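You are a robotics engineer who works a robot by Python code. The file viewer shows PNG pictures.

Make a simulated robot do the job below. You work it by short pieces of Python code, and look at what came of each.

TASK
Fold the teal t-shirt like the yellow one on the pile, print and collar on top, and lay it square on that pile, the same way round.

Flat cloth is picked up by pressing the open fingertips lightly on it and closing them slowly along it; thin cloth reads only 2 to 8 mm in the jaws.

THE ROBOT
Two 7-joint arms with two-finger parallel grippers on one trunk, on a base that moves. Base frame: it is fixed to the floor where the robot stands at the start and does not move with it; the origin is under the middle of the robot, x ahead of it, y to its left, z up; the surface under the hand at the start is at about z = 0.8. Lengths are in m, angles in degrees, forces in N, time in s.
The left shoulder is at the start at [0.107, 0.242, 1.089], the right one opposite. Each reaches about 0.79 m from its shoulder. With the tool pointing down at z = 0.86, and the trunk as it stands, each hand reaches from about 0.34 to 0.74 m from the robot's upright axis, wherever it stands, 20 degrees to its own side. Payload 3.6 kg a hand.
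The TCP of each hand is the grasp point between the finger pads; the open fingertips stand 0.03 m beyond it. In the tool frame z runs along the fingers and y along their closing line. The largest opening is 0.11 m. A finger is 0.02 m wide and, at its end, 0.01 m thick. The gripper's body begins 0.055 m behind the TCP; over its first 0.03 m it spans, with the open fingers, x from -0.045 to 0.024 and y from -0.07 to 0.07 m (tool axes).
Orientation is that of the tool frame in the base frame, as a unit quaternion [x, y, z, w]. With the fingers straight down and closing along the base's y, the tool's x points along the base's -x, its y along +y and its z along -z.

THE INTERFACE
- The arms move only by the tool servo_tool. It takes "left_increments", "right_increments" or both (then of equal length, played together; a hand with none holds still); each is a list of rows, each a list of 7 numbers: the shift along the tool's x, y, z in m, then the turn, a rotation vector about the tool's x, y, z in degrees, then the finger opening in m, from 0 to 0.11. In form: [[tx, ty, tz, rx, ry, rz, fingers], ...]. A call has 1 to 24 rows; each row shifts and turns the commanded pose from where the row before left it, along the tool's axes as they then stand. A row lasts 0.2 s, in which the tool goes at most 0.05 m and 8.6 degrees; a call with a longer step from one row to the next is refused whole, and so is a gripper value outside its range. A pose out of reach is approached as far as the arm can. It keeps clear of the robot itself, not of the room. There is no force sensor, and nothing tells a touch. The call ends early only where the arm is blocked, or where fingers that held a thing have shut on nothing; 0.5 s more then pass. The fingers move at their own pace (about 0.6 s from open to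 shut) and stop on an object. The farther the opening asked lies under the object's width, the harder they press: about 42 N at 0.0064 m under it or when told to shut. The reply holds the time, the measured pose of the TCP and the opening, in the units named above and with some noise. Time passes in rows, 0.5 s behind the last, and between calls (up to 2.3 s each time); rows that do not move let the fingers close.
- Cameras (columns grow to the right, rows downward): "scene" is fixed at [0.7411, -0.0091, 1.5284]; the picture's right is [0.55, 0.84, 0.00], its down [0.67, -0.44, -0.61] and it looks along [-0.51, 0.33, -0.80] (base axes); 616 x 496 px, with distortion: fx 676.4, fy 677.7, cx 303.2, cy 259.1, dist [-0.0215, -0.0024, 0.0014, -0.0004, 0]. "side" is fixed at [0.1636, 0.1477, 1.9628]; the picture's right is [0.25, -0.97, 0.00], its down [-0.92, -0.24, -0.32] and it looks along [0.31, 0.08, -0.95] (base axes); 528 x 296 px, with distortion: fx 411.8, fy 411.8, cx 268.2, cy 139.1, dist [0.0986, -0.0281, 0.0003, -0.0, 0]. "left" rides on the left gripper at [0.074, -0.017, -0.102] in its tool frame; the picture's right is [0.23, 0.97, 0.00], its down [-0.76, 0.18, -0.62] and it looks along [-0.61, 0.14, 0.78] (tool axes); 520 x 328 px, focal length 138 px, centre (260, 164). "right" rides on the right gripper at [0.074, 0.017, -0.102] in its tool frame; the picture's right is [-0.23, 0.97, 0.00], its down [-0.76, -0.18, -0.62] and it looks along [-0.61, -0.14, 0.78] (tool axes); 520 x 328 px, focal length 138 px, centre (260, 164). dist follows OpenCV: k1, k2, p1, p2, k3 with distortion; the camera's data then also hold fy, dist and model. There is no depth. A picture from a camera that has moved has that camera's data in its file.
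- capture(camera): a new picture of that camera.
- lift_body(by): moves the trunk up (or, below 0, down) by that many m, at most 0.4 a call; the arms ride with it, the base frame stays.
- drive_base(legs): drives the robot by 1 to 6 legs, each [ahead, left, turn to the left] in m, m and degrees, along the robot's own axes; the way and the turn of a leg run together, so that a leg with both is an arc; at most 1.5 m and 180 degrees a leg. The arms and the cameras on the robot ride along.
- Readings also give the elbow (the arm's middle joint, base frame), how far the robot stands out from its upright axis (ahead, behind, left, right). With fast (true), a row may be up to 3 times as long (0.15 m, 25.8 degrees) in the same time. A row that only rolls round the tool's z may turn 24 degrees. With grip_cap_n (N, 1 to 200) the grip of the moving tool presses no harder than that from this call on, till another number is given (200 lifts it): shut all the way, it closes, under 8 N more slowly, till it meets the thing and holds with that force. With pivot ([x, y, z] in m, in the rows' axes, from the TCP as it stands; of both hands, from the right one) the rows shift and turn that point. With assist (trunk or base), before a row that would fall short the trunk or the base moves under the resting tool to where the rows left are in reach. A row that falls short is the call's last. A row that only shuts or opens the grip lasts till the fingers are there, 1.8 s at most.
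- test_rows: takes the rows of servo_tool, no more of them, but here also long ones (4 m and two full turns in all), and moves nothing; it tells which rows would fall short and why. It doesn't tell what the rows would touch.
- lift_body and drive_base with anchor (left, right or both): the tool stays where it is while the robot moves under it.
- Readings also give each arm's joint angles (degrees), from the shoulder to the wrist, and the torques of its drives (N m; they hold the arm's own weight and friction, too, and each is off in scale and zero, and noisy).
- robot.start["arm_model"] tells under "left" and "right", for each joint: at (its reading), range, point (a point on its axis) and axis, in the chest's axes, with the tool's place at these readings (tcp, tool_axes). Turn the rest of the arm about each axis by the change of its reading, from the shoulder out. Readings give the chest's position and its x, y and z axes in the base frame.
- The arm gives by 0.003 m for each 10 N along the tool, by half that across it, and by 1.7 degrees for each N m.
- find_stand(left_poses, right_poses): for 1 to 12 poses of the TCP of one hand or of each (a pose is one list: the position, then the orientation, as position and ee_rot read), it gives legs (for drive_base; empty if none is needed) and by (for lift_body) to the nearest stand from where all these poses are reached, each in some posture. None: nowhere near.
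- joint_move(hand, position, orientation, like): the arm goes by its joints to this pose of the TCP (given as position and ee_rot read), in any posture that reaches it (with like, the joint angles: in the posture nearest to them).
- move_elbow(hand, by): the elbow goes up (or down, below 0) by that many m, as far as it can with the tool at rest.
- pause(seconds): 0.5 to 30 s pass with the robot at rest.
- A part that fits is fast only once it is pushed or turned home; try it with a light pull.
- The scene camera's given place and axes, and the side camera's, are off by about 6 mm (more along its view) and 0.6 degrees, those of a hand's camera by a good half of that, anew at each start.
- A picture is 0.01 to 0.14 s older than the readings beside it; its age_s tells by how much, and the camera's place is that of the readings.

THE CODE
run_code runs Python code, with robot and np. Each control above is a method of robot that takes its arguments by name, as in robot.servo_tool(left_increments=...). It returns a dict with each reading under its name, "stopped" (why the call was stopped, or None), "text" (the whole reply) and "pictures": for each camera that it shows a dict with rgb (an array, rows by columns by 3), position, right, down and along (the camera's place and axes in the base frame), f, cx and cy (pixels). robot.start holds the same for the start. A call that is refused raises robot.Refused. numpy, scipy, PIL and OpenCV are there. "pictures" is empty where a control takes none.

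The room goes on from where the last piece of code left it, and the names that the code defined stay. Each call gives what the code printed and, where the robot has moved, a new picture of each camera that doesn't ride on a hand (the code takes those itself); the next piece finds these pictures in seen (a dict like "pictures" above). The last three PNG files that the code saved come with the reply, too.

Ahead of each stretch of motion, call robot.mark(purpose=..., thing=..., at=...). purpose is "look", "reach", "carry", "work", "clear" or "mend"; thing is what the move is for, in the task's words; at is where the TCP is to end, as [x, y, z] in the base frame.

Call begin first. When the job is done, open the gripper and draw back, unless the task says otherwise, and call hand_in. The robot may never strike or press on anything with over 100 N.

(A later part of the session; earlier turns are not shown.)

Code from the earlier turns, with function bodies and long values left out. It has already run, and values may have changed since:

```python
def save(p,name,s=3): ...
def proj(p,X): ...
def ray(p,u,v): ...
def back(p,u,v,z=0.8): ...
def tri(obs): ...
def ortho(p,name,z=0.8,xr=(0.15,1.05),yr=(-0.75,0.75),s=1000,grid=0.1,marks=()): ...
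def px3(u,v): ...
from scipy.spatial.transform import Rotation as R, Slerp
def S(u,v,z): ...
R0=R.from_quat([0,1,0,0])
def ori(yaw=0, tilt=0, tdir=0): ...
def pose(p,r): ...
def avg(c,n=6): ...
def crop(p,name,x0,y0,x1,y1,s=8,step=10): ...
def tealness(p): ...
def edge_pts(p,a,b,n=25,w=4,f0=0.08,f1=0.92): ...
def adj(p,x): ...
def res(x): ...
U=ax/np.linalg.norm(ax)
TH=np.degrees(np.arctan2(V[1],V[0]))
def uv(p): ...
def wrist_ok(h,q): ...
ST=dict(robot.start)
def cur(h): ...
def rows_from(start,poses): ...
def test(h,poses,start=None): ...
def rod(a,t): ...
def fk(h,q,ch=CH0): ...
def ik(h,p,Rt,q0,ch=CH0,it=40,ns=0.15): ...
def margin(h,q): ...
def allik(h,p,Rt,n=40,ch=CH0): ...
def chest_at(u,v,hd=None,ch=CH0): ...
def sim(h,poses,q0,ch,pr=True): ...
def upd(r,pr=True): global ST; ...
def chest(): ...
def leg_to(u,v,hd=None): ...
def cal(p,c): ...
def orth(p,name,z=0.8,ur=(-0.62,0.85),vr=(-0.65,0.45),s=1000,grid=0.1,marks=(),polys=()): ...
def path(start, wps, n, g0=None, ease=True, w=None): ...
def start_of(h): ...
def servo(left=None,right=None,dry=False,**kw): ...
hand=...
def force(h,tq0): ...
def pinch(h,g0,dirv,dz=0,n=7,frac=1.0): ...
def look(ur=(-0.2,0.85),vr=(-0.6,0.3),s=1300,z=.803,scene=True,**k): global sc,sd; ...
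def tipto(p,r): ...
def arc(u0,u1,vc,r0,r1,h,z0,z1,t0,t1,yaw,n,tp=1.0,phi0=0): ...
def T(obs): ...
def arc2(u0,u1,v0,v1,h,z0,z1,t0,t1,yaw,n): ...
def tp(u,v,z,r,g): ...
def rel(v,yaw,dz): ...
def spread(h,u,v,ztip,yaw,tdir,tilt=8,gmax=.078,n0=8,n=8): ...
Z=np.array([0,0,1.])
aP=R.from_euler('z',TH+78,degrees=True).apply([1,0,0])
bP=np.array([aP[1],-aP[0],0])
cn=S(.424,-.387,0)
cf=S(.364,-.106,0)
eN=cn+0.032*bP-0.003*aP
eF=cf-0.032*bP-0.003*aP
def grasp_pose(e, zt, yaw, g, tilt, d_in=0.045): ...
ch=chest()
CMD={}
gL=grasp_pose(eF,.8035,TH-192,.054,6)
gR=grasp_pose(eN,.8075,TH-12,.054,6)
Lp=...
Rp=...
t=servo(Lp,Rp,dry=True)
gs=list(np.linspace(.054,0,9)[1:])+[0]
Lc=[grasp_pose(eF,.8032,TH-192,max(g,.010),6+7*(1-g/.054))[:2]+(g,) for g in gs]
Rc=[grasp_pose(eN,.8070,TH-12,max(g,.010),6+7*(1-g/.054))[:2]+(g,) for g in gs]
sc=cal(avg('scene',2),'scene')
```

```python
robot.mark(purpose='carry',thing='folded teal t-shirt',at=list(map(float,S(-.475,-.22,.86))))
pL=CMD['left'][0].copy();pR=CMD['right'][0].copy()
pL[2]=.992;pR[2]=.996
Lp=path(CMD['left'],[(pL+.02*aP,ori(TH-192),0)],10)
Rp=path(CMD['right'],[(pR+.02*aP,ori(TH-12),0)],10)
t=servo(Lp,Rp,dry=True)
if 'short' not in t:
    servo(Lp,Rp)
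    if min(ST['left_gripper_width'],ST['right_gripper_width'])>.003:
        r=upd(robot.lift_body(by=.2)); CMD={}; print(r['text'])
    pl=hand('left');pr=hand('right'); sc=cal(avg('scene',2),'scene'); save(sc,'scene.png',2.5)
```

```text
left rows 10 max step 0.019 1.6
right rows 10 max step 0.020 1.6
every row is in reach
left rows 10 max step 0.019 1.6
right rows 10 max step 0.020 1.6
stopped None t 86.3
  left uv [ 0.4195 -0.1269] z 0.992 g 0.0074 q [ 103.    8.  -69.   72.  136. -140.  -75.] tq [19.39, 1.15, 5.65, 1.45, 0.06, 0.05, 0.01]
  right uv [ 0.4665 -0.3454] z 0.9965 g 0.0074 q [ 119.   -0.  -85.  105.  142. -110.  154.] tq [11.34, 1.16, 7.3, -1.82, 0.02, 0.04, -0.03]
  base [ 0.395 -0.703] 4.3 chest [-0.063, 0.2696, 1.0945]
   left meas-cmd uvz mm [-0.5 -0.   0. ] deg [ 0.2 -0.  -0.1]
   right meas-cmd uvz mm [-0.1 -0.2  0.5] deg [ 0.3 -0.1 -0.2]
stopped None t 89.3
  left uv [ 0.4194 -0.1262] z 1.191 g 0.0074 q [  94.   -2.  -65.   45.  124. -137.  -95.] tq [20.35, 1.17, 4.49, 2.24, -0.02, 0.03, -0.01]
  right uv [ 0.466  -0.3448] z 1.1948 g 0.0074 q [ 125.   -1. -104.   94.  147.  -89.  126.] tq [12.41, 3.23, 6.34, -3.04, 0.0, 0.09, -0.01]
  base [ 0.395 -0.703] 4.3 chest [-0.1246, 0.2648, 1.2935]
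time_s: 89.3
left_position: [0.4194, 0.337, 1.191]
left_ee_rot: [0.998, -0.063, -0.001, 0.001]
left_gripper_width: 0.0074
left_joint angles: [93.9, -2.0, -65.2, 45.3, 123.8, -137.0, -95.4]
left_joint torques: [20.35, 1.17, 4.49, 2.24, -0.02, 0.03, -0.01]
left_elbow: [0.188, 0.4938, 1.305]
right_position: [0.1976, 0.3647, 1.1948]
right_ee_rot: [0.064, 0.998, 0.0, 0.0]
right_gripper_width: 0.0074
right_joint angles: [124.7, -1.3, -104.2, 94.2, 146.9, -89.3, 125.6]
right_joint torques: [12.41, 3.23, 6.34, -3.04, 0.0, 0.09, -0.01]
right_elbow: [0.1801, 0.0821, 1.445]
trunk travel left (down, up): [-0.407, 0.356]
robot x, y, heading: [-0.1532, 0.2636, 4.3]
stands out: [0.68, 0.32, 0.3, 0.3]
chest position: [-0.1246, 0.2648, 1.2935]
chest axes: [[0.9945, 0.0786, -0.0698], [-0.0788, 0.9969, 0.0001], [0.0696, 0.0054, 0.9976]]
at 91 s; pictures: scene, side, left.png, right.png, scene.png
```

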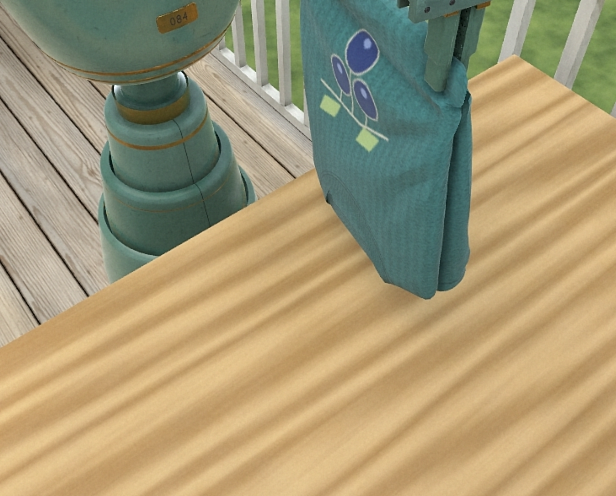

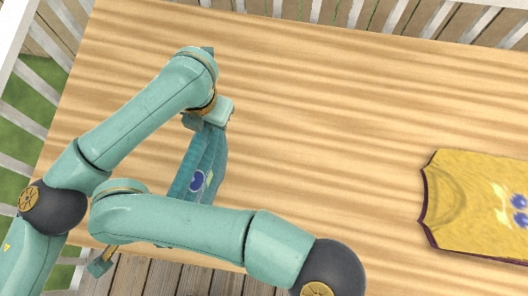

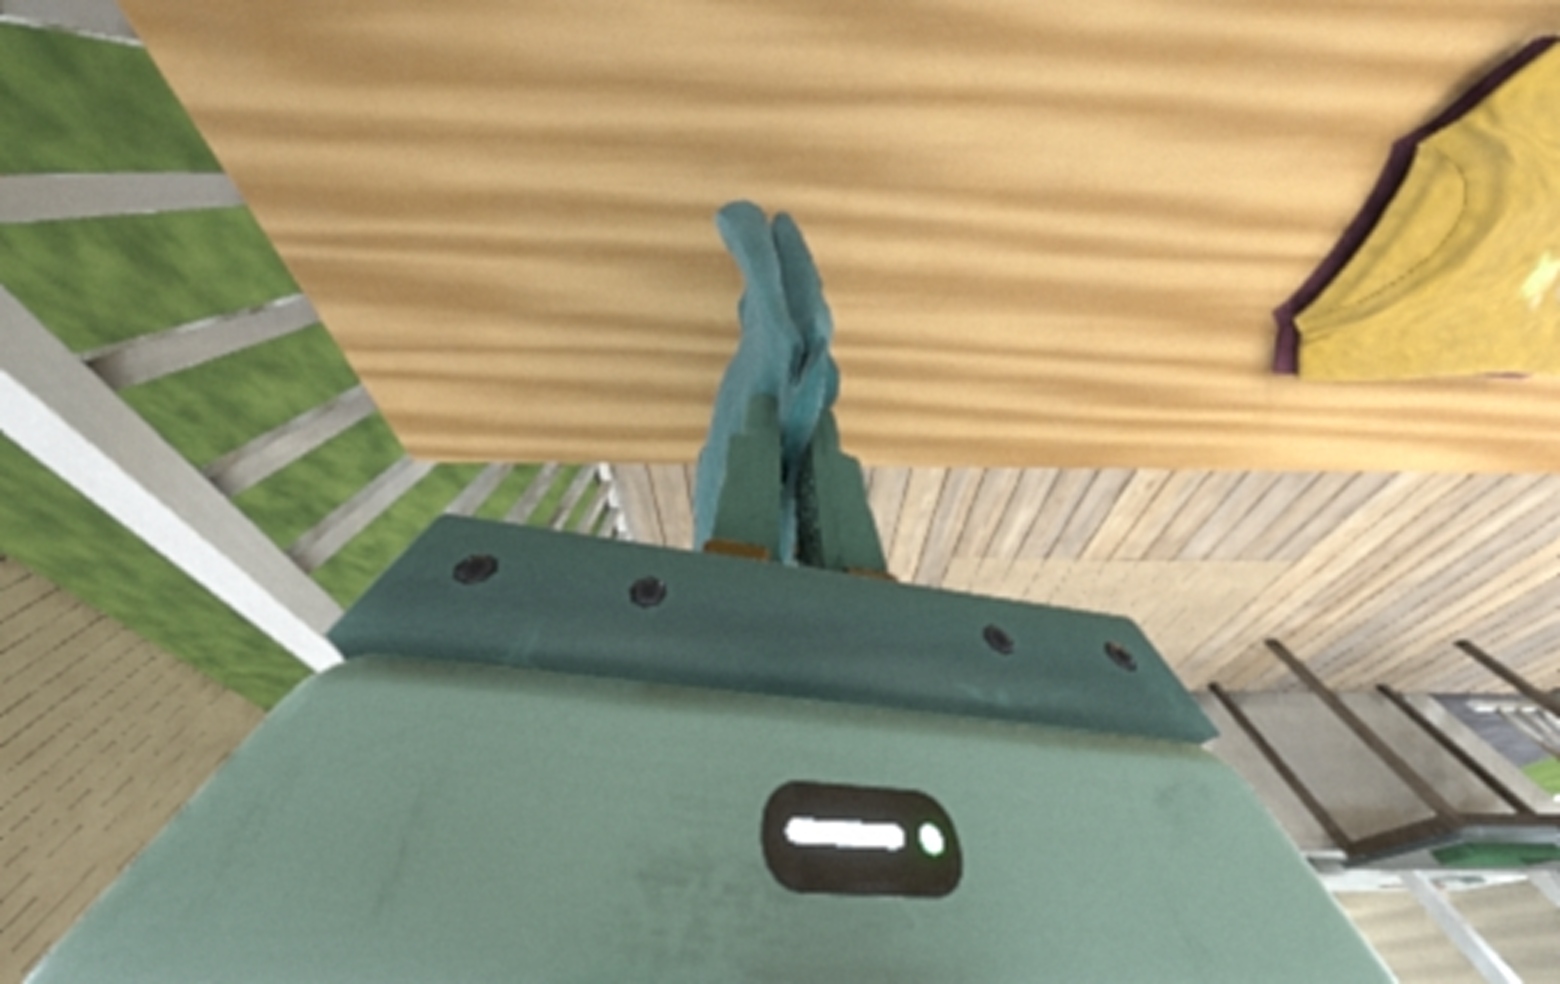

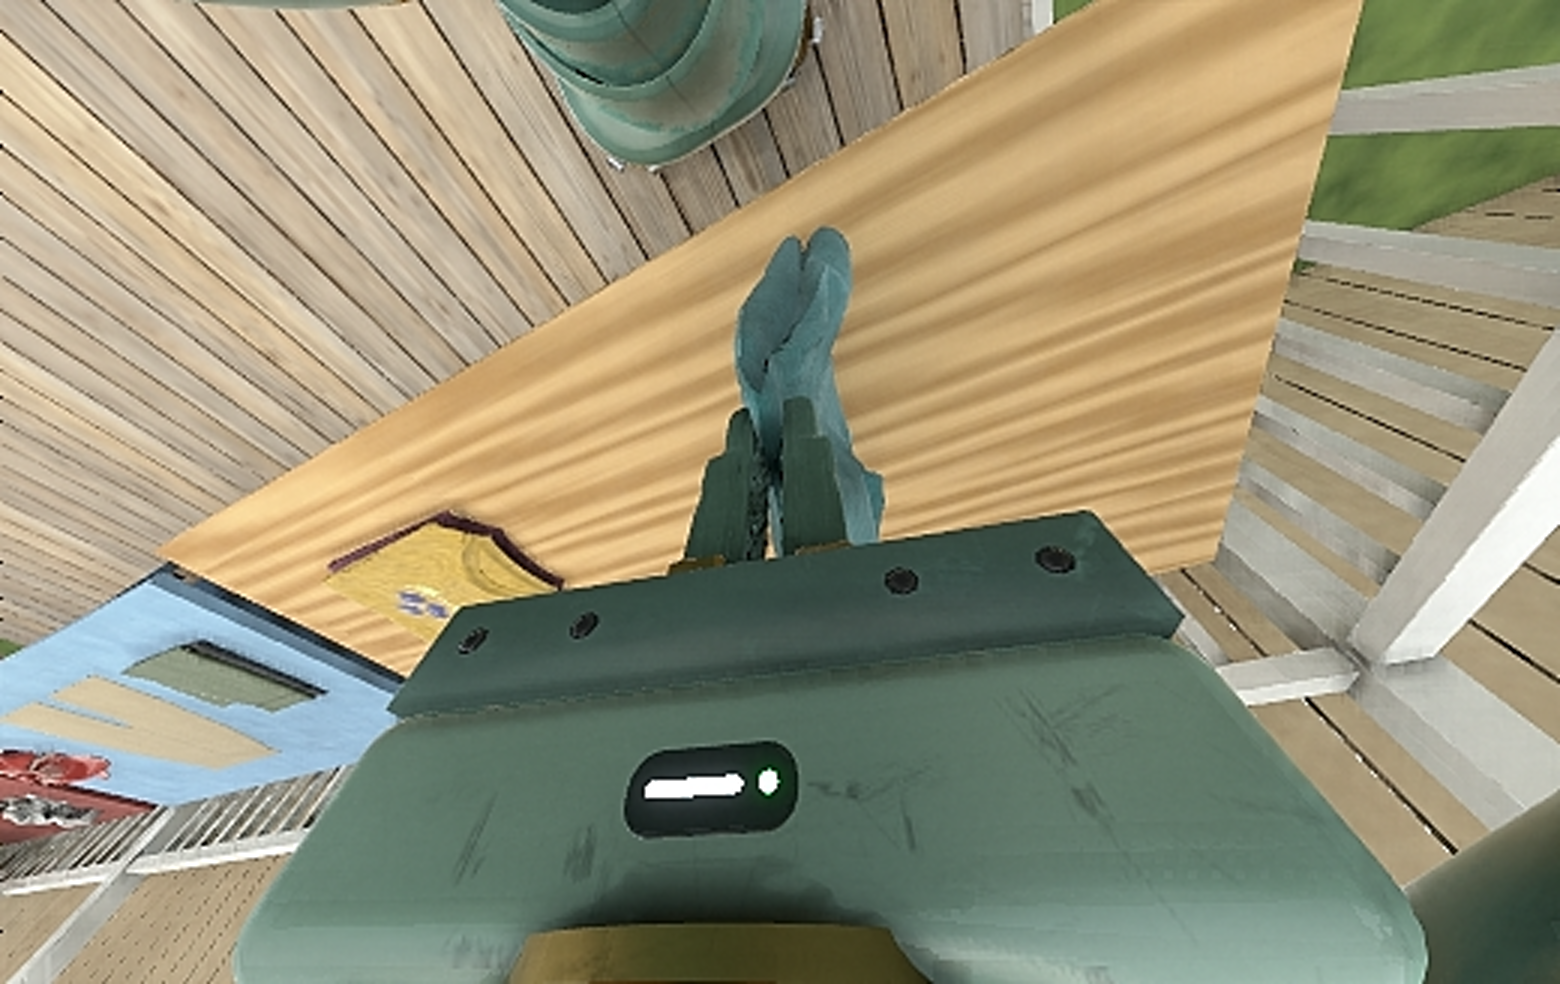

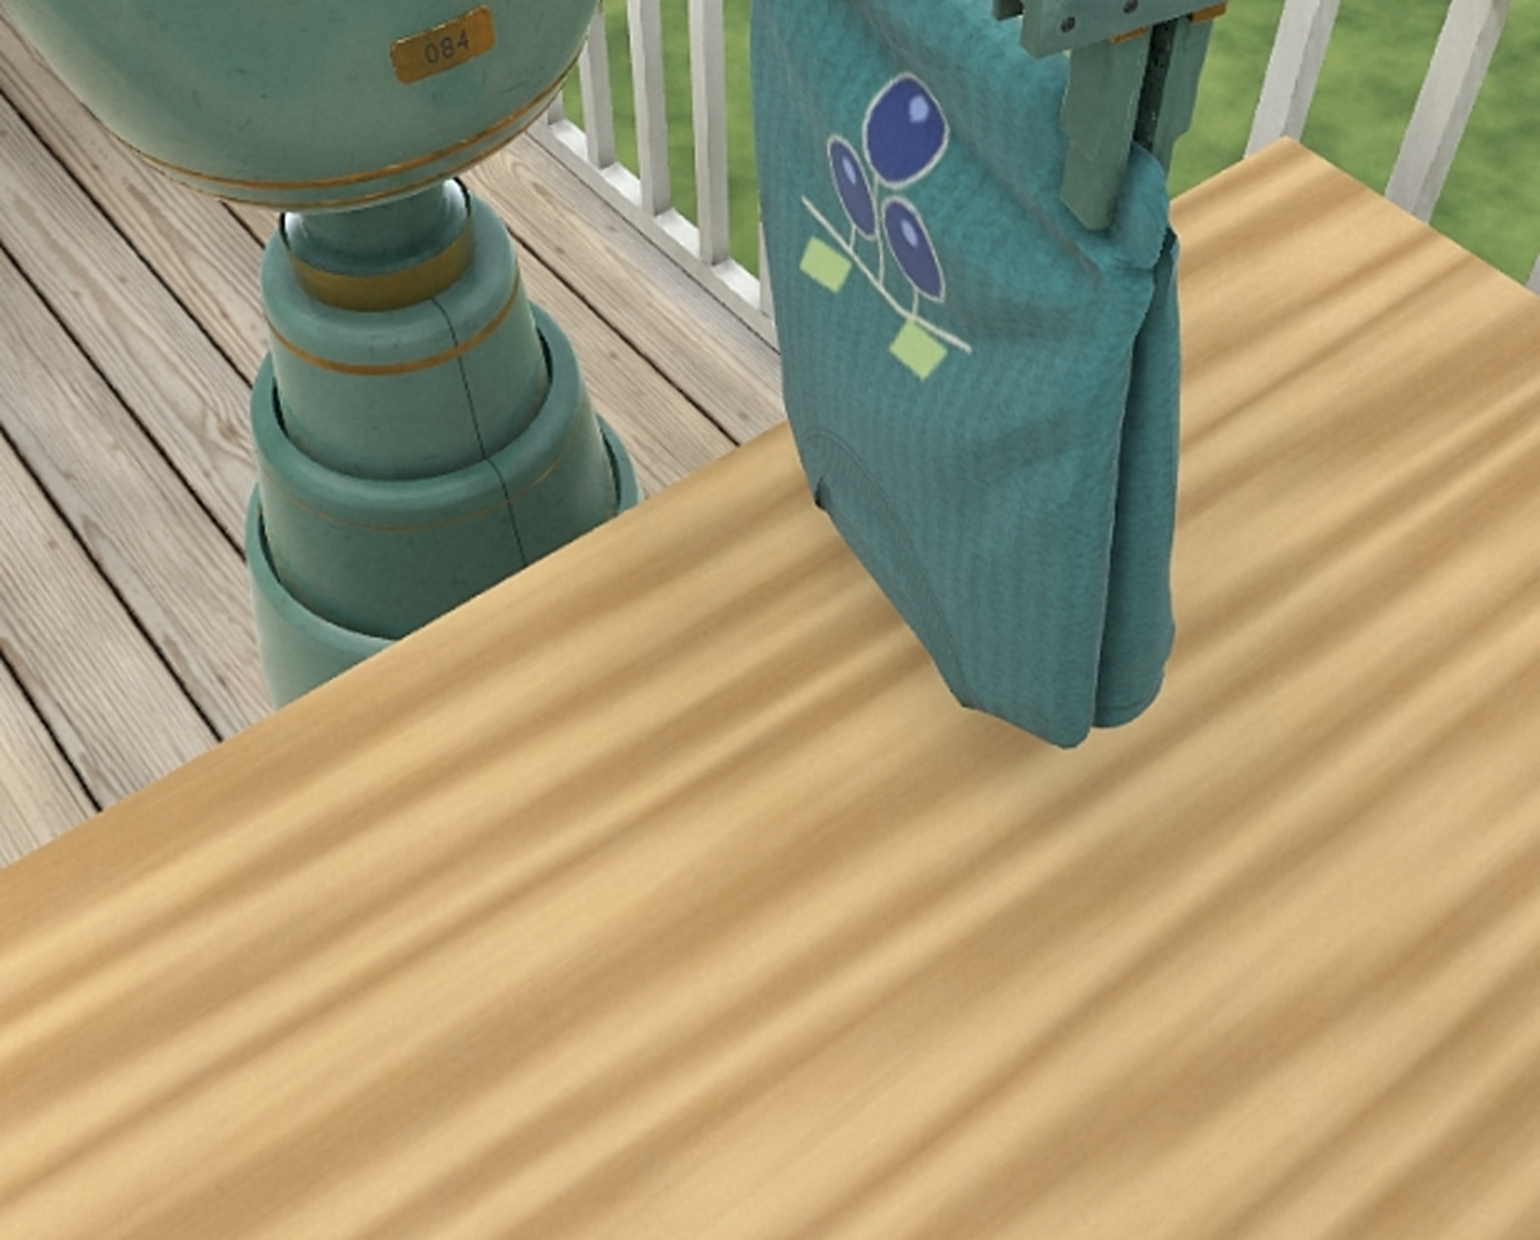

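```python
pL,_=cur('left');pR,_=cur('right'); cen=(pL+pR)/2; HS=np.linalg.norm((pL-pR)[:2])/2; print(HS,uv(cen))
nrm=np.cross(pL-pR,Z); nrm/=np.linalg.norm(nrm)
for px in [(385.5,282.5),(429,299),(327.5,202),(450,290)]:
    for off in (0,.02):
        d=ray(sc,*px); tt=((cen-off*aP-sc['position'])@nrm)/(d@nrm); X=sc['position']+tt*d; print(px,off,uv(X).round(3),X[2].round(3))
def pair(c,hd,ztip,tilt=0,tdir=TH+92):
    # hd: heading of the line from the right to the left hand
    e=np.array([np.cos(np.radians(hd)),np.sin(np.radians(hd)),0]); c=np.array([c[0],c[1],0])
    rl=ori(hd-180,tilt,tdir);rr=ori(hd,tilt,tdir)
    return (tipto(c+HS*e+(ztip-.002)*Z,rl),rl,0),(tipto(c-HS*e+(ztip+.002)*Z,rr),rr,0)
Rb=R.from_euler('z',-ST['robot x, y, heading'][2],degrees=True).as_matrix(); b0=np.array([*ST['robot x, y, heading'][:2],0])
CH2=(Rb@(chest()[0]-b0),Rb@chest()[1]); print(CH2[0])
ch=chest()
ps=[pair(cen+(S(.44,-.255,0)-cen)*a,TH-12+194*a,1.163) for a in np.linspace(0,1,8)]
qL=sim('left',[p[0] for p in ps],ST['left_joint angles'],ch);qR=sim('right',[p[1] for p in ps],ST['right_joint angles'],ch)
for vr in (-.55,):
  ch=chest_at(0,vr,ch=CH2); print('v_r',vr)
  ps=[pair(S(y,-.108,0),TH+182,z,t) for y,z,t in [(.08,1.163,0),(.05,1.163,0),(-.08,1.06,10),(-.13,1.02,10),(-.17,1.0,10),(.1,1.0,10),(0,.92,15),(-.1,.84,20),(-.15,.84,20),(-.2,.84,20)]]
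  sim('left',[p[0] for p in ps],qL[-1],ch);sim('right',[p[1] for p in ps],qR[-1],ch)
```

```text
0.11176149828988514 [ 0.44269638 -0.23547413]
(385.5, 282.5) 0 [ 0.427 -0.16 ] 0.83
(385.5, 282.5) 0.02 [ 0.402 -0.139] 0.876
(429, 299) 0 [ 0.409 -0.079] 0.904
(429, 299) 0.02 [ 0.386 -0.063] 0.945
(327.5, 202) 0 [ 0.46  -0.316] 0.823
(327.5, 202) 0.02 [ 0.433 -0.284] 0.869
(450, 290) 0 [ 0.404 -0.053] 0.956
(450, 290) 0.02 [ 0.38  -0.039] 0.994
[ 2.86094693e-02 -9.47769427e-04  1.29350000e+00]
   l [ 0.42 -0.13] 1.19 [  98.   -1.  -76.   45.  129. -129. -100.] err 0.000 0.0 m 22.0 elb [ 0.6  -0.34] 1.32
   l [ 0.47 -0.13] 1.19 [ 100.   11.  -83.   57.  134. -125.  -73.] err 0.000 0.0 m 30.0 elb [ 0.66 -0.34] 1.33
   l [ 0.52 -0.16] 1.19 [ 104.   23.  -89.   74.  138. -120.  -44.] err 0.000 0.0 m 26.0 elb [ 0.73 -0.36] 1.34
   l [ 0.55 -0.21] 1.19 [ 108.   33.  -94.   91.  140. -114.  -13.] err 0.000 0.0 m 24.0 elb [ 0.78 -0.38] 1.36
   l [ 0.55 -0.26] 1.19 [ 113.   38.  -98.  106.  141. -109.   21.] err 0.000 0.0 m 23.0 elb [ 0.81 -0.4 ] 1.37
   l [ 0.53 -0.32] 1.19 [ 117.   38. -100.  117.  141. -104.   56.] err 0.000 0.0 m 23.0 elb [ 0.8  -0.41] 1.39
   l [ 0.49 -0.35] 1.19 [ 119.   32. -100.  121.  141.  -99.   91.] err 0.000 0.0 m 23.0 elb [ 0.77 -0.4 ] 1.41
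   l [ 0.44 -0.37] 1.19 [ 122.   22. -101.  118.  141.  -94.  122.] err 0.000 0.0 m 23.0 elb [ 0.72 -0.38] 1.43
   r [ 0.47 -0.34] 1.2 [117.   0. -97.  94. 143. -99. 133.] err 0.000 0.0 m 21.0 elb [ 0.18 -0.37] 1.41
   r [ 0.41 -0.35] 1.2 [ 113.   10.  -92.  104.  141. -105.  110.] err 0.000 0.0 m 23.0 elb [ 0.12 -0.36] 1.39
   r [ 0.37 -0.32] 1.2 [ 110.   18.  -91.  106.  141. -109.   79.] err 0.000 0.0 m 23.0 elb [ 0.08 -0.36] 1.38
   r [ 0.34 -0.28] 1.2 [ 108.   22.  -91.  100.  141. -113.   44.] err 0.000 0.0 m 23.0 elb [ 0.06 -0.37] 1.37
   r [ 0.33 -0.23] 1.2 [ 106.   19.  -89.   88.  140. -117.    9.] err 0.000 0.0 m 24.0 elb [ 0.07 -0.36] 1.35
   r [ 0.35 -0.18] 1.2 [ 103.   11.  -86.   71.  138. -121.  -25.] err 0.000 0.0 m 26.0 elb [ 0.12 -0.35] 1.34
   r [ 0.39 -0.15] 1.2 [ 100.   -1.  -80.   51.  133. -126.  -57.] err 0.000 0.0 m 22.0 elb [ 0.19 -0.35] 1.33
   r [ 0.44 -0.14] 1.2 [ 100.  -18.  -72.   26.  124. -128.  -93.] err 0.000 0.0 m 5.0 elb [ 0.27 -0.37] 1.33
v_r -0.55
   l [ 0.08 -0.22] 1.19 [ 122.   28. -101.  123.  141.  -95.  121.] err 0.000 0.0 m 21.0 elb [ 0.36 -0.24] 1.42
   l [ 0.05 -0.22] 1.19 [ 121.   22. -100.  119.  141.  -95.  123.] err 0.000 0.0 m 23.0 elb [ 0.33 -0.23] 1.42
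   l [-0.09 -0.22] 1.09 [ 105.  -10. -103.   91.  135. -103.  132.] err 0.000 0.0 m 13.0 elb [ 0.16 -0.2 ] 1.34
   l [-0.14 -0.22] 1.05 [  92.  -19.  -99.   77.  128. -111.  134.] err 0.000 0.0 m 4.0 elb [ 0.11 -0.22] 1.28
   l [-0.18 -0.22] 1.03 [  84.  -23.  -95.   64.  122. -117.  133.] err 0.033 3.6 m 0.0 elb [ 0.09 -0.23] 1.24
   l [ 0.09 -0.22] 1.03 [  94.   23. -105.  121.  117. -105.  133.] err 0.000 0.0 m 23.0 elb [ 0.34 -0.21] 1.28
   l [-0.01 -0.22] 0.95 [  83.   -0. -109.   96.  113. -106.  135.] err 0.000 0.0 m 23.0 elb [ 0.21 -0.2 ] 1.22
   l [-0.11 -0.22] 0.87 [  57.  -23.  -97.   52.   96. -119.  124.] err 0.005 0.5 m 0.0 elb [ 0.09 -0.28] 1.12
   l [-0.16 -0.22] 0.87 [  53.  -23.  -91.   35.   87. -119.  117.] err 0.131 12.0 m 0.0 elb [ 0.09 -0.29] 1.11
   l [-0.21 -0.22] 0.87 [  52.  -23.  -83.   19.   75. -115.  110.] err 0.265 23.0 m 0.0 elb [ 0.09 -0.3 ] 1.11
   r [0.08 0.  ] 1.2 [ 101.  -23.  -67.   13.  116. -125.  -98.] err 0.035 3.5 m 0.0 elb [-0.1  -0.23] 1.34
   r [0.05 0.  ] 1.2 [  99.  -15.  -73.   32.  125. -129.  -89.] err 0.000 0.0 m 8.0 elb [-0.13 -0.21] 1.33
   r [-0.08  0.  ] 1.09 [  82.   18.  -71.   71.  118. -113.  -94.] err 0.000 0.0 m 41.0 elb [-0.31 -0.2 ] 1.24
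   r [-0.13  0.  ] 1.05 [  77.   25.  -71.   74.  114. -109. -101.] err 0.000 0.0 m 48.0 elb [-0.35 -0.22] 1.21
   r [-0.17  0.  ] 1.03 [  74.   30.  -70.   75.  113. -107. -107.] err 0.000 0.0 m 51.0 elb [-0.37 -0.23] 1.2
   r [0.1 0. ] 1.03 [  82.  -19.  -74.   27.  104.  -98. -109.] err 0.000 0.0 m 4.0 elb [-0.12 -0.22] 1.24
   r [-0.  0.] 0.95 [  69.    5.  -72.   53.   99.  -91. -111.] err 0.000 0.0 m 28.0 elb [-0.24 -0.21] 1.17
   r [-0.11  0.  ] 0.87 [  58.   15.  -64.   51.   96.  -83. -132.] err 0.000 0.0 m 38.0 elb [-0.3  -0.24] 1.12
   r [-0.16  0.  ] 0.87 [  56.   20.  -59.   53.   96.  -86. -135.] err 0.000 0.0 m 37.0 elb [-0.33 -0.26] 1.12
   r [-0.21  0.  ] 0.87 [  53.   24.  -53.   53.   97.  -89. -140.] err 0.000 0.0 m 32.0 elb [-0.35 -0.27] 1.11
at 91 s; pictures: none, as the robot has not moved
```

```python
HD=TH+181.3; TD=TH+91.3
def ease(n,k0=3.5):
    k=np.arange(n)+.5; vel=np.minimum(1,np.minimum(k+.5,n-k+.5)/k0); return np.cumsum(vel)/vel.sum()
hd0=np.degrees(np.arctan2((pL-pR)[1],(pL-pR)[0])); print(hd0-TH)
c1=S(.395+.125,-.703+.447,0)
sm=lambda x: np.clip(x,0,1)**2*(3-2*np.clip(x,0,1))
ps=[]
for a in ease(24):
    s=sm((a-.45)/.55); c=cen+(S(.425,-.256,0)-cen)*sm(a/.5)+(c1-S(.425,-.256,0))*s
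    ps.append(pair(c,hd0+(HD-hd0)*a,1.163+.002*a,28*s,TD))
Lp=[p[0] for p in ps];Rp=[p[1] for p in ps]
qL=sim('left',Lp[2::3],ST['left_joint angles'],chest());qR=sim('right',Rp[2::3],ST['right_joint angles'],chest())
t=servo(Lp,Rp,dry=True)
```

```text
-12.02787612415272
   l [ 0.45 -0.13] 1.19 [  98.    5.  -78.   51.  131. -128.  -85.] err 0.000 0.0 m 28.0 elb [ 0.63 -0.34] 1.32
   l [ 0.49 -0.15] 1.19 [ 102.   17.  -86.   67.  137. -122.  -56.] err 0.000 0.0 m 27.0 elb [ 0.7  -0.35] 1.34
   l [ 0.52 -0.19] 1.19 [ 106.   27.  -92.   85.  139. -116.  -26.] err 0.000 0.0 m 25.0 elb [ 0.75 -0.37] 1.35
   l [ 0.54 -0.25] 1.19 [ 112.   34.  -97.  100.  141. -111.    6.] err 0.000 0.0 m 23.0 elb [ 0.79 -0.39] 1.37
   l [ 0.55 -0.3 ] 1.19 [ 120.   36. -104.  112.  144. -111.   41.] err 0.000 0.0 m 20.0 elb [ 0.79 -0.41] 1.4
   l [ 0.55 -0.34] 1.19 [ 128.   29. -112.  119.  148. -112.   76.] err 0.000 0.0 m 16.0 elb [ 0.76 -0.41] 1.44
   l [ 0.53 -0.36] 1.19 [ 132.   19. -116.  119.  153. -111.  108.] err 0.000 0.0 m 11.0 elb [ 0.71 -0.41] 1.47
   l [ 0.5  -0.37] 1.19 [ 133.   12. -116.  116.  156. -110.  124.] err 0.000 0.0 m 8.0 elb [ 0.67 -0.4 ] 1.48
   r [ 0.43 -0.35] 1.2 [ 116.    6.  -95.  101.  142. -101.  120.] err 0.000 0.0 m 22.0 elb [ 0.15 -0.37] 1.41
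   r [ 0.38 -0.34] 1.2 [ 112.   16.  -92.  108.  141. -106.   94.] err 0.000 0.0 m 23.0 elb [ 0.09 -0.36] 1.39
   r [ 0.33 -0.31] 1.2 [ 111.   24.  -91.  108.  141. -110.   62.] err 0.000 0.0 m 23.0 elb [ 0.05 -0.37] 1.38
   r [ 0.32 -0.27] 1.2 [ 108.   25.  -91.   99.  141. -113.   27.] err 0.000 0.0 m 23.0 elb [ 0.04 -0.37] 1.36
   r [ 0.34 -0.21] 1.2 [ 100.   20.  -82.   85.  136. -114.   -8.] err 0.000 0.0 m 28.0 elb [ 0.07 -0.36] 1.33
   r [ 0.4  -0.17] 1.2 [  92.    9.  -70.   68.  128. -113.  -43.] err 0.000 0.0 m 32.0 elb [ 0.13 -0.34] 1.29
   r [ 0.47 -0.15] 1.19 [  89.   -4.  -61.   50.  118. -108.  -80.] err 0.000 0.0 m 19.0 elb [ 0.2  -0.35] 1.28
   r [ 0.51 -0.14] 1.19 [  91.  -11.  -60.   40.  116. -104. -100.] err 0.000 0.0 m 12.0 elb [ 0.24 -0.35] 1.29
left rows 24 max step 0.019 9.7
right rows 24 max step 0.026 9.7
every row is in reach
at 91 s; pictures: scene, side
```

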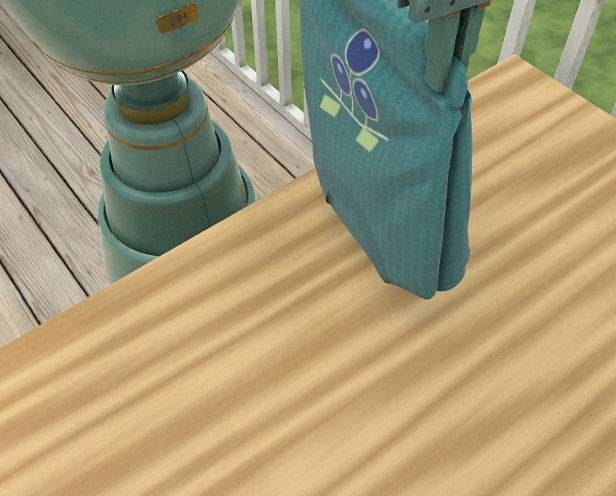

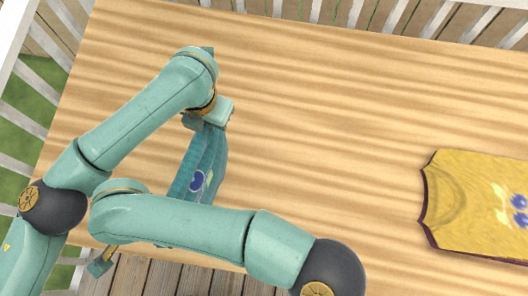

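```python
c1=S(.395+.105,-.703+.447,0)
ps=[]
for a in ease(24):
    s=sm((a-.45)/.55); c=cen+(S(.425,-.256,0)-cen)*sm(a/.5)+(c1-S(.425,-.256,0))*s
    ps.append(pair(c,hd0+(HD-hd0)*a,1.163,22*s,TD))
Lp=[p[0] for p in ps];Rp=[p[1] for p in ps]
t=servo(Lp,Rp,dry=True)
if 'short' not in t:
    servo(Lp,Rp,fast=True)
    pl=hand('left');pr=hand('right'); sc=cal(avg('scene',2),'scene'); save(sc,'scene.png',2.5)
```

```text
left rows 24 max step 0.019 9.4
right rows 24 max step 0.024 9.4
every row is in reach
left rows 24 max step 0.019 9.4
right rows 24 max step 0.024 9.4
stopped None t 96.0
  left uv [ 0.4852 -0.369 ] z 1.1889 g 0.007 q [ 140.   10. -121.  116.  154.  -95.  113.] tq [12.86, 3.05, 3.8, -2.97, 0.12, -0.35, 0.11]
  right uv [ 0.4927 -0.1446] z 1.1937 g 0.007 q [  88.  -14.  -47.   39.  106. -118.  -94.] tq [16.25, -0.38, 3.89, 4.6, 0.2, 0.37, 0.01]
  base [ 0.395 -0.703] 4.3 chest [-0.1252, 0.2647, 1.2929]
   left meas-cmd uvz mm [-1.  -1.5  0.1] deg [ 0.1 -0.1 -0. ]
   right meas-cmd uvz mm [ 1.4 -0.5  0.9] deg [ 0.2  0.1 -0. ]
at 97 s; pictures: scene, side, left.png, right.png, scene.png
```

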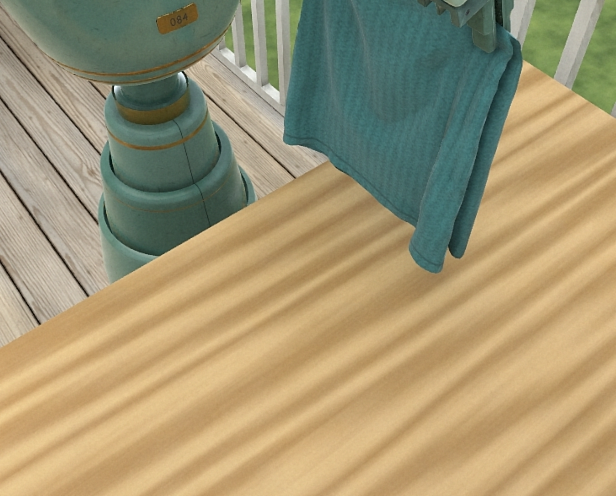

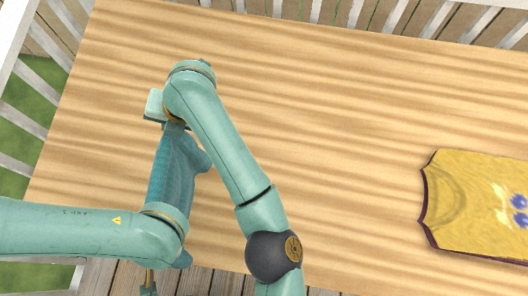

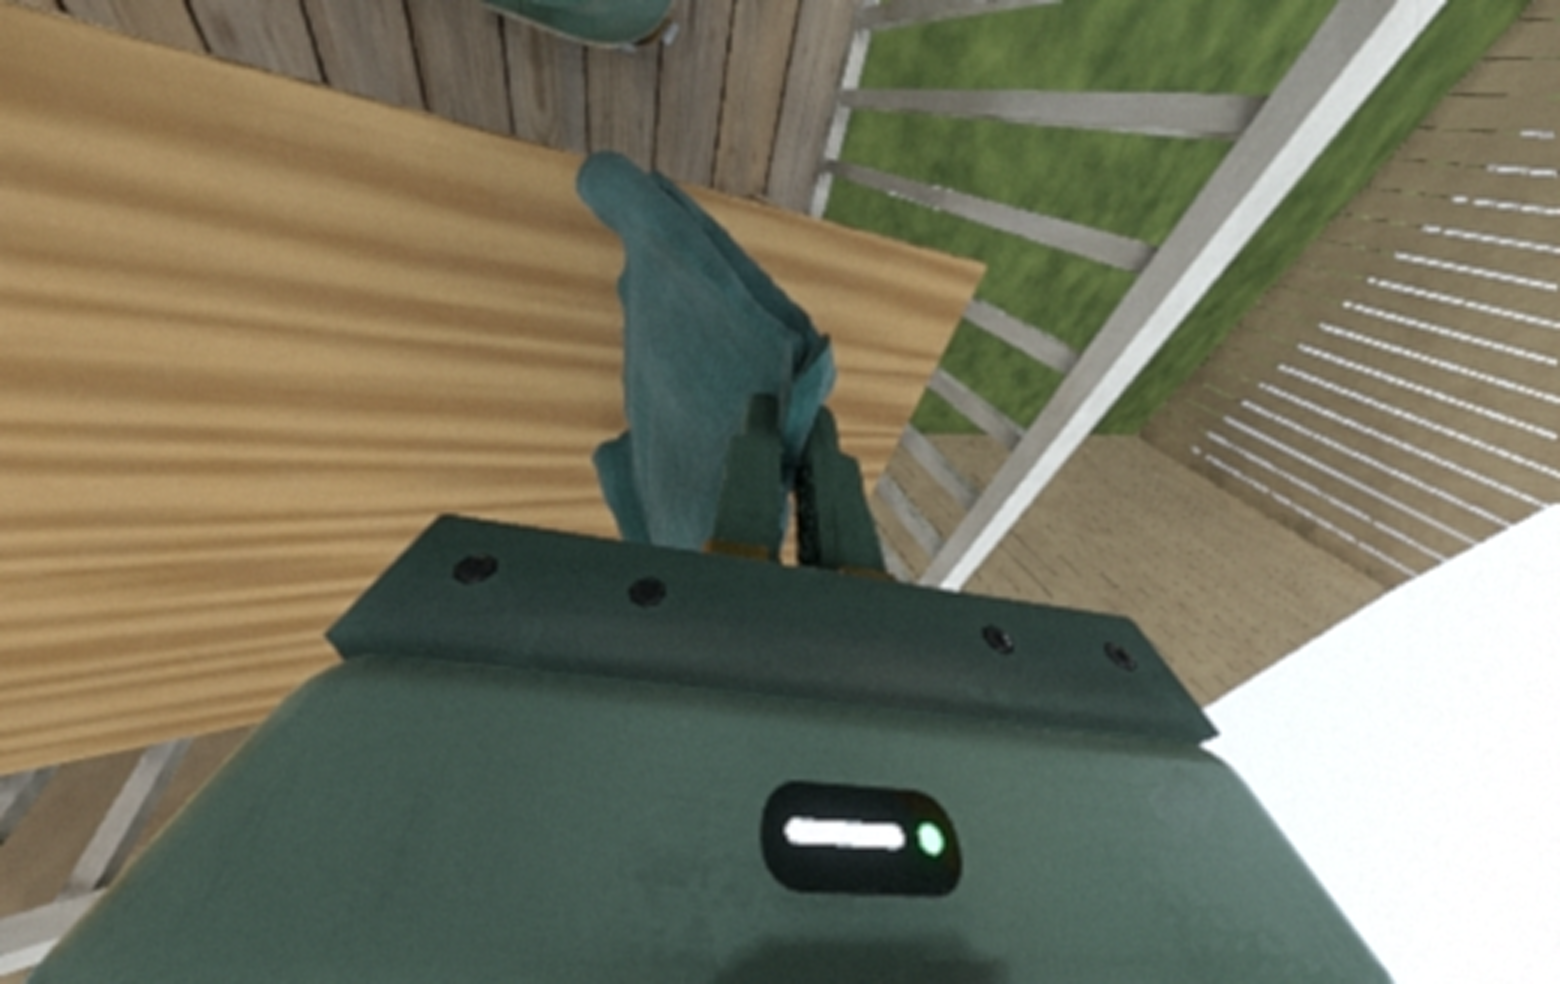

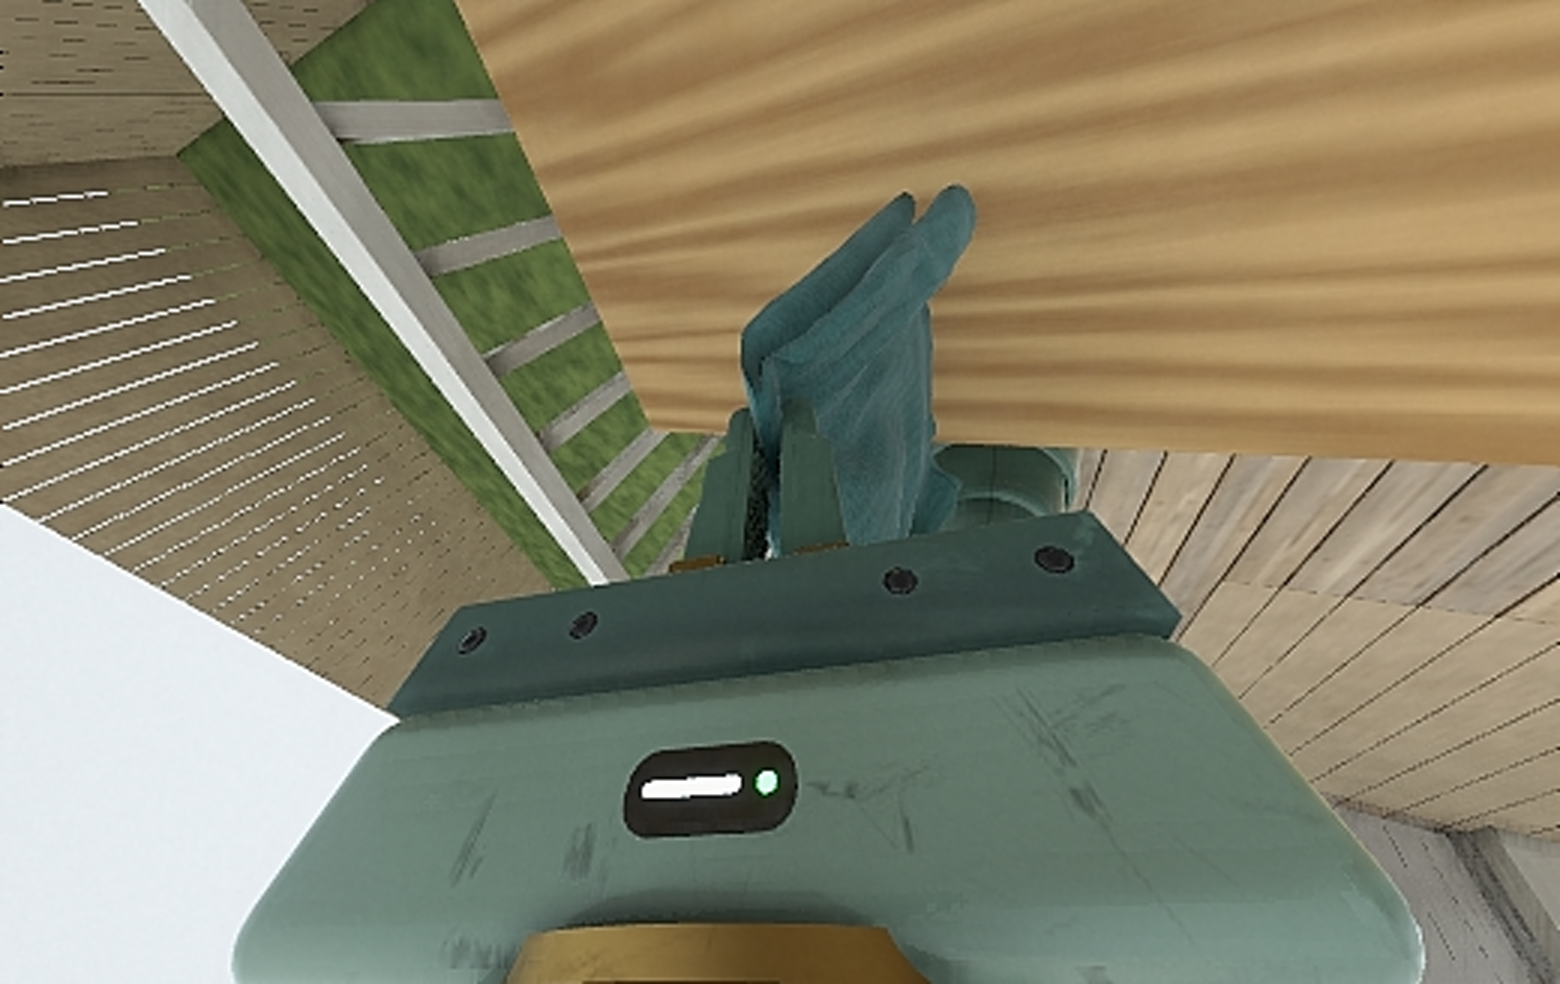

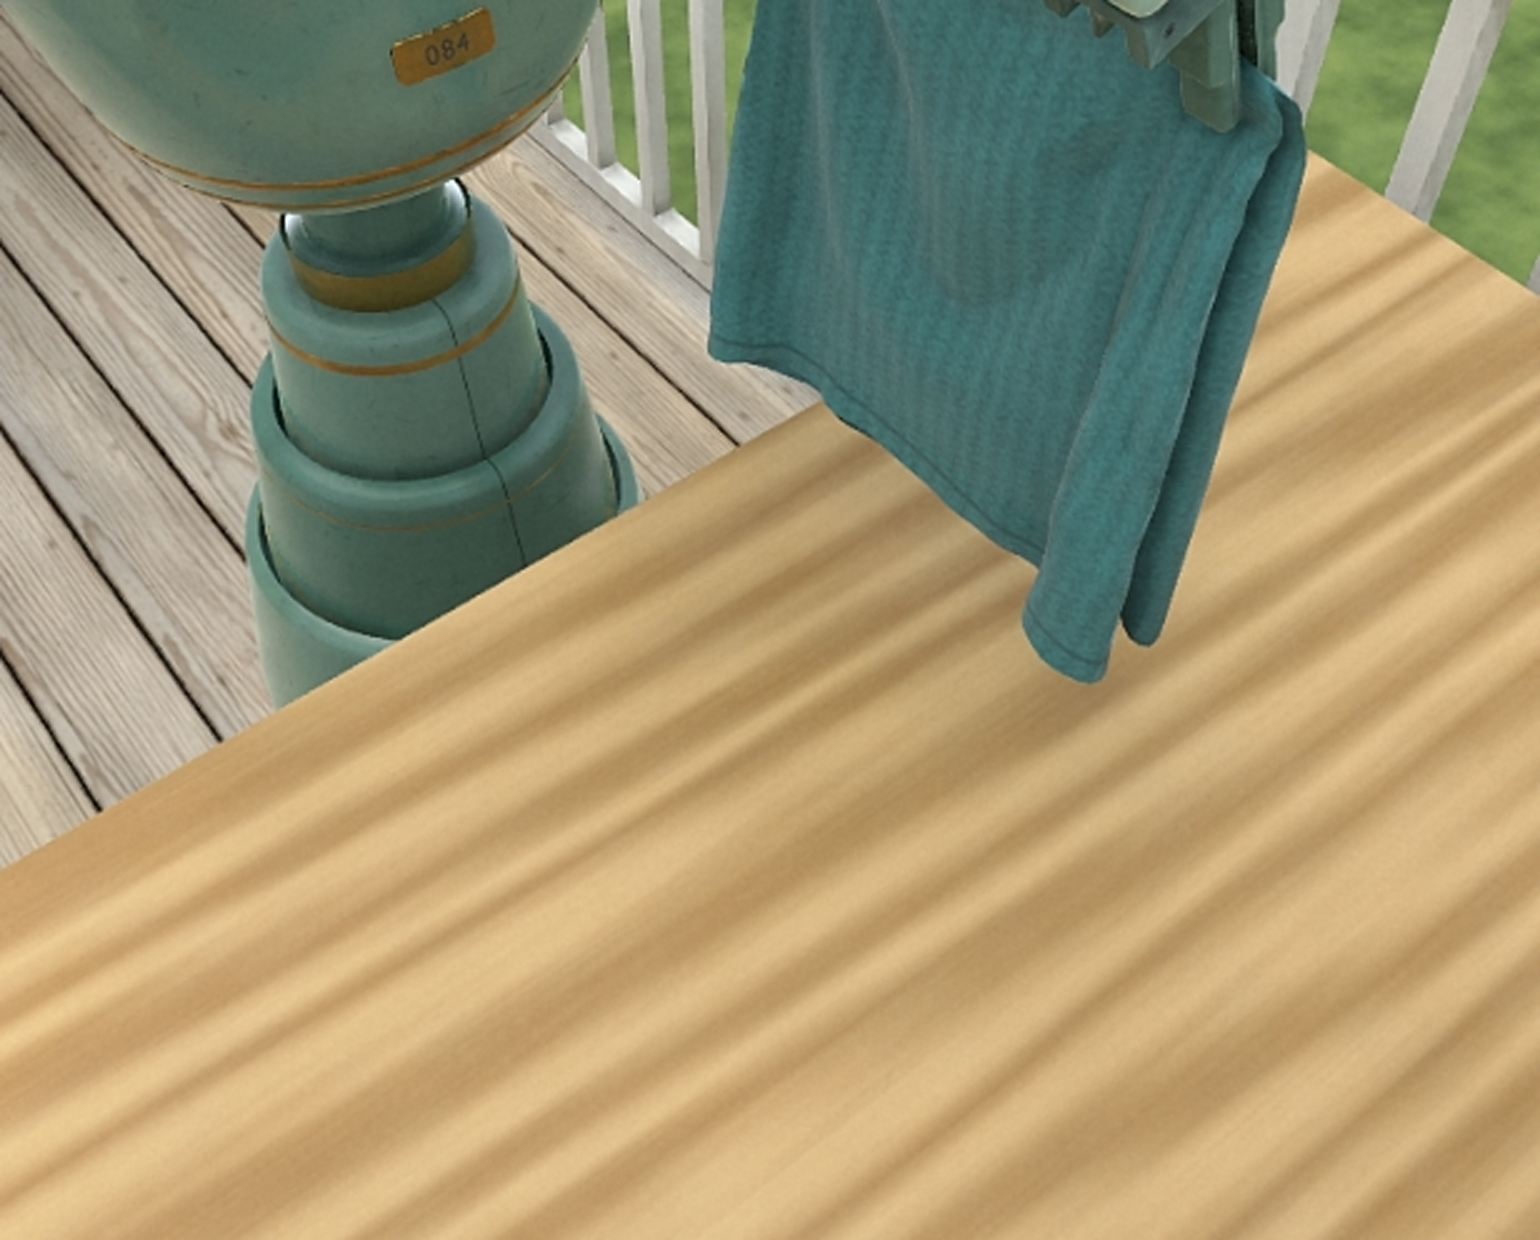

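```python
sd=cal(avg('side',3),'side')
print('hem near');T([(sc,286,143.5),(pl,*px3(598,160))])
print('hem far');T([(sc,438,272),(pr,*px3(953,186))])
print('hem far2');T([(sc,410,251),(pr,*px3(972,235))])
print('shoulder far');T([(sc,459,257.5),(pr,*px3(905,193))])
nrm=U.copy(); c=S(.5,0,0)
for px in [(370,193),(335,166)]:
    for off in (0,.02):
        d=ray(sc,*px); tt=((c-off*U-sc['position'])@nrm)/(d@nrm); X=sc['position']+tt*d; print(px,off,uv(X).round(3),X[2].round(3))
# pile from several views
orth(sd,'a.png',z=.825,ur=(-.55,-.05),vr=(-.33,.12),s=2000,grid=.05)
```

```text
hem near
[ 0.457 -0.41 ] 0.8657 [array([-1.3,  0.2]), array([0.8, 0.8])]
hem far
[ 0.471 -0.117] 0.861 [array([0.7, 0.3]), array([0.2, 0.4])]
hem far2
[ 0.454 -0.15 ] 0.8824 [array([1.8, 0.9]), array([0.4, 1. ])]
shoulder far
[ 0.507 -0.115] 0.8622 [array([1.2, 0.4]), array([0.3, 0.6])]
(370, 193) 0 [ 0.5   -0.274] 0.849
(370, 193) 0.02 [ 0.48  -0.255] 0.879
(335, 166) 0 [ 0.5   -0.349] 0.842
(335, 166) 0.02 [ 0.48  -0.326] 0.873
at 97 s; pictures: a.png
```

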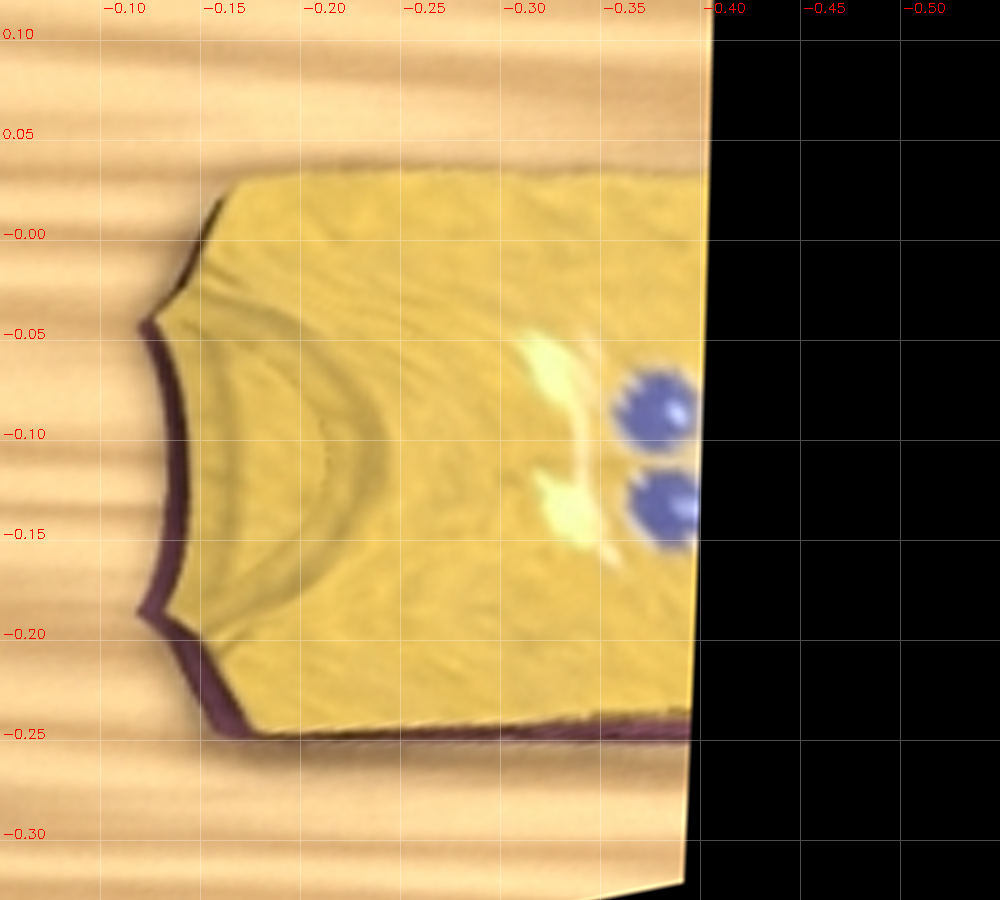

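```python
c0=S(.50,-.256,0)
pp=path((c0+1.163*Z,R0),[(S(.485,-.254,1.135),R0,0),(S(.39,-.252,1.098),R0,0)],9)
ps=[pair(p,HD,p[2],22-2*i/8,TD) for i,(p,_,_) in enumerate(pp)]
Lp=[p[0] for p in ps];Rp=[p[1] for p in ps]
t=servo(Lp,Rp,dry=True)
if 'short' not in t:
    servo(Lp,Rp)
    pl=hand('left');pr=hand('right'); sc=cal(avg('scene',2),'scene'); save(sc,'scene.png',2.5)
```

```text
left rows 9 max step 0.020 0.3
right rows 9 max step 0.020 0.3
every row is in reach
left rows 9 max step 0.020 0.3
right rows 9 max step 0.020 0.3
stopped None t 99.7
  left uv [ 0.3767 -0.3647] z 1.1239 g 0.007 q [ 127.   -9. -118.   99.  151.  -92.  119.] tq [13.93, 5.38, 4.45, -2.91, -0.01, -0.14, 0.1]
  right uv [ 0.383  -0.1405] z 1.1284 g 0.007 q [  75.    4.  -48.   62.  110. -123.  -92.] tq [16.81, -1.15, 5.2, 4.08, 0.22, 0.27, -0.04]
  base [ 0.395 -0.703] 4.3 chest [-0.1254, 0.2647, 1.2933]
   left meas-cmd uvz mm [-0.5 -1.2 -0.3] deg [ 0.3 -0.2  0.4]
   right meas-cmd uvz mm [ 0.7 -0.5  0.2] deg [-0.  -0.2 -0.1]
at 101 s; pictures: scene, side, left.png, right.png, scene.png
```

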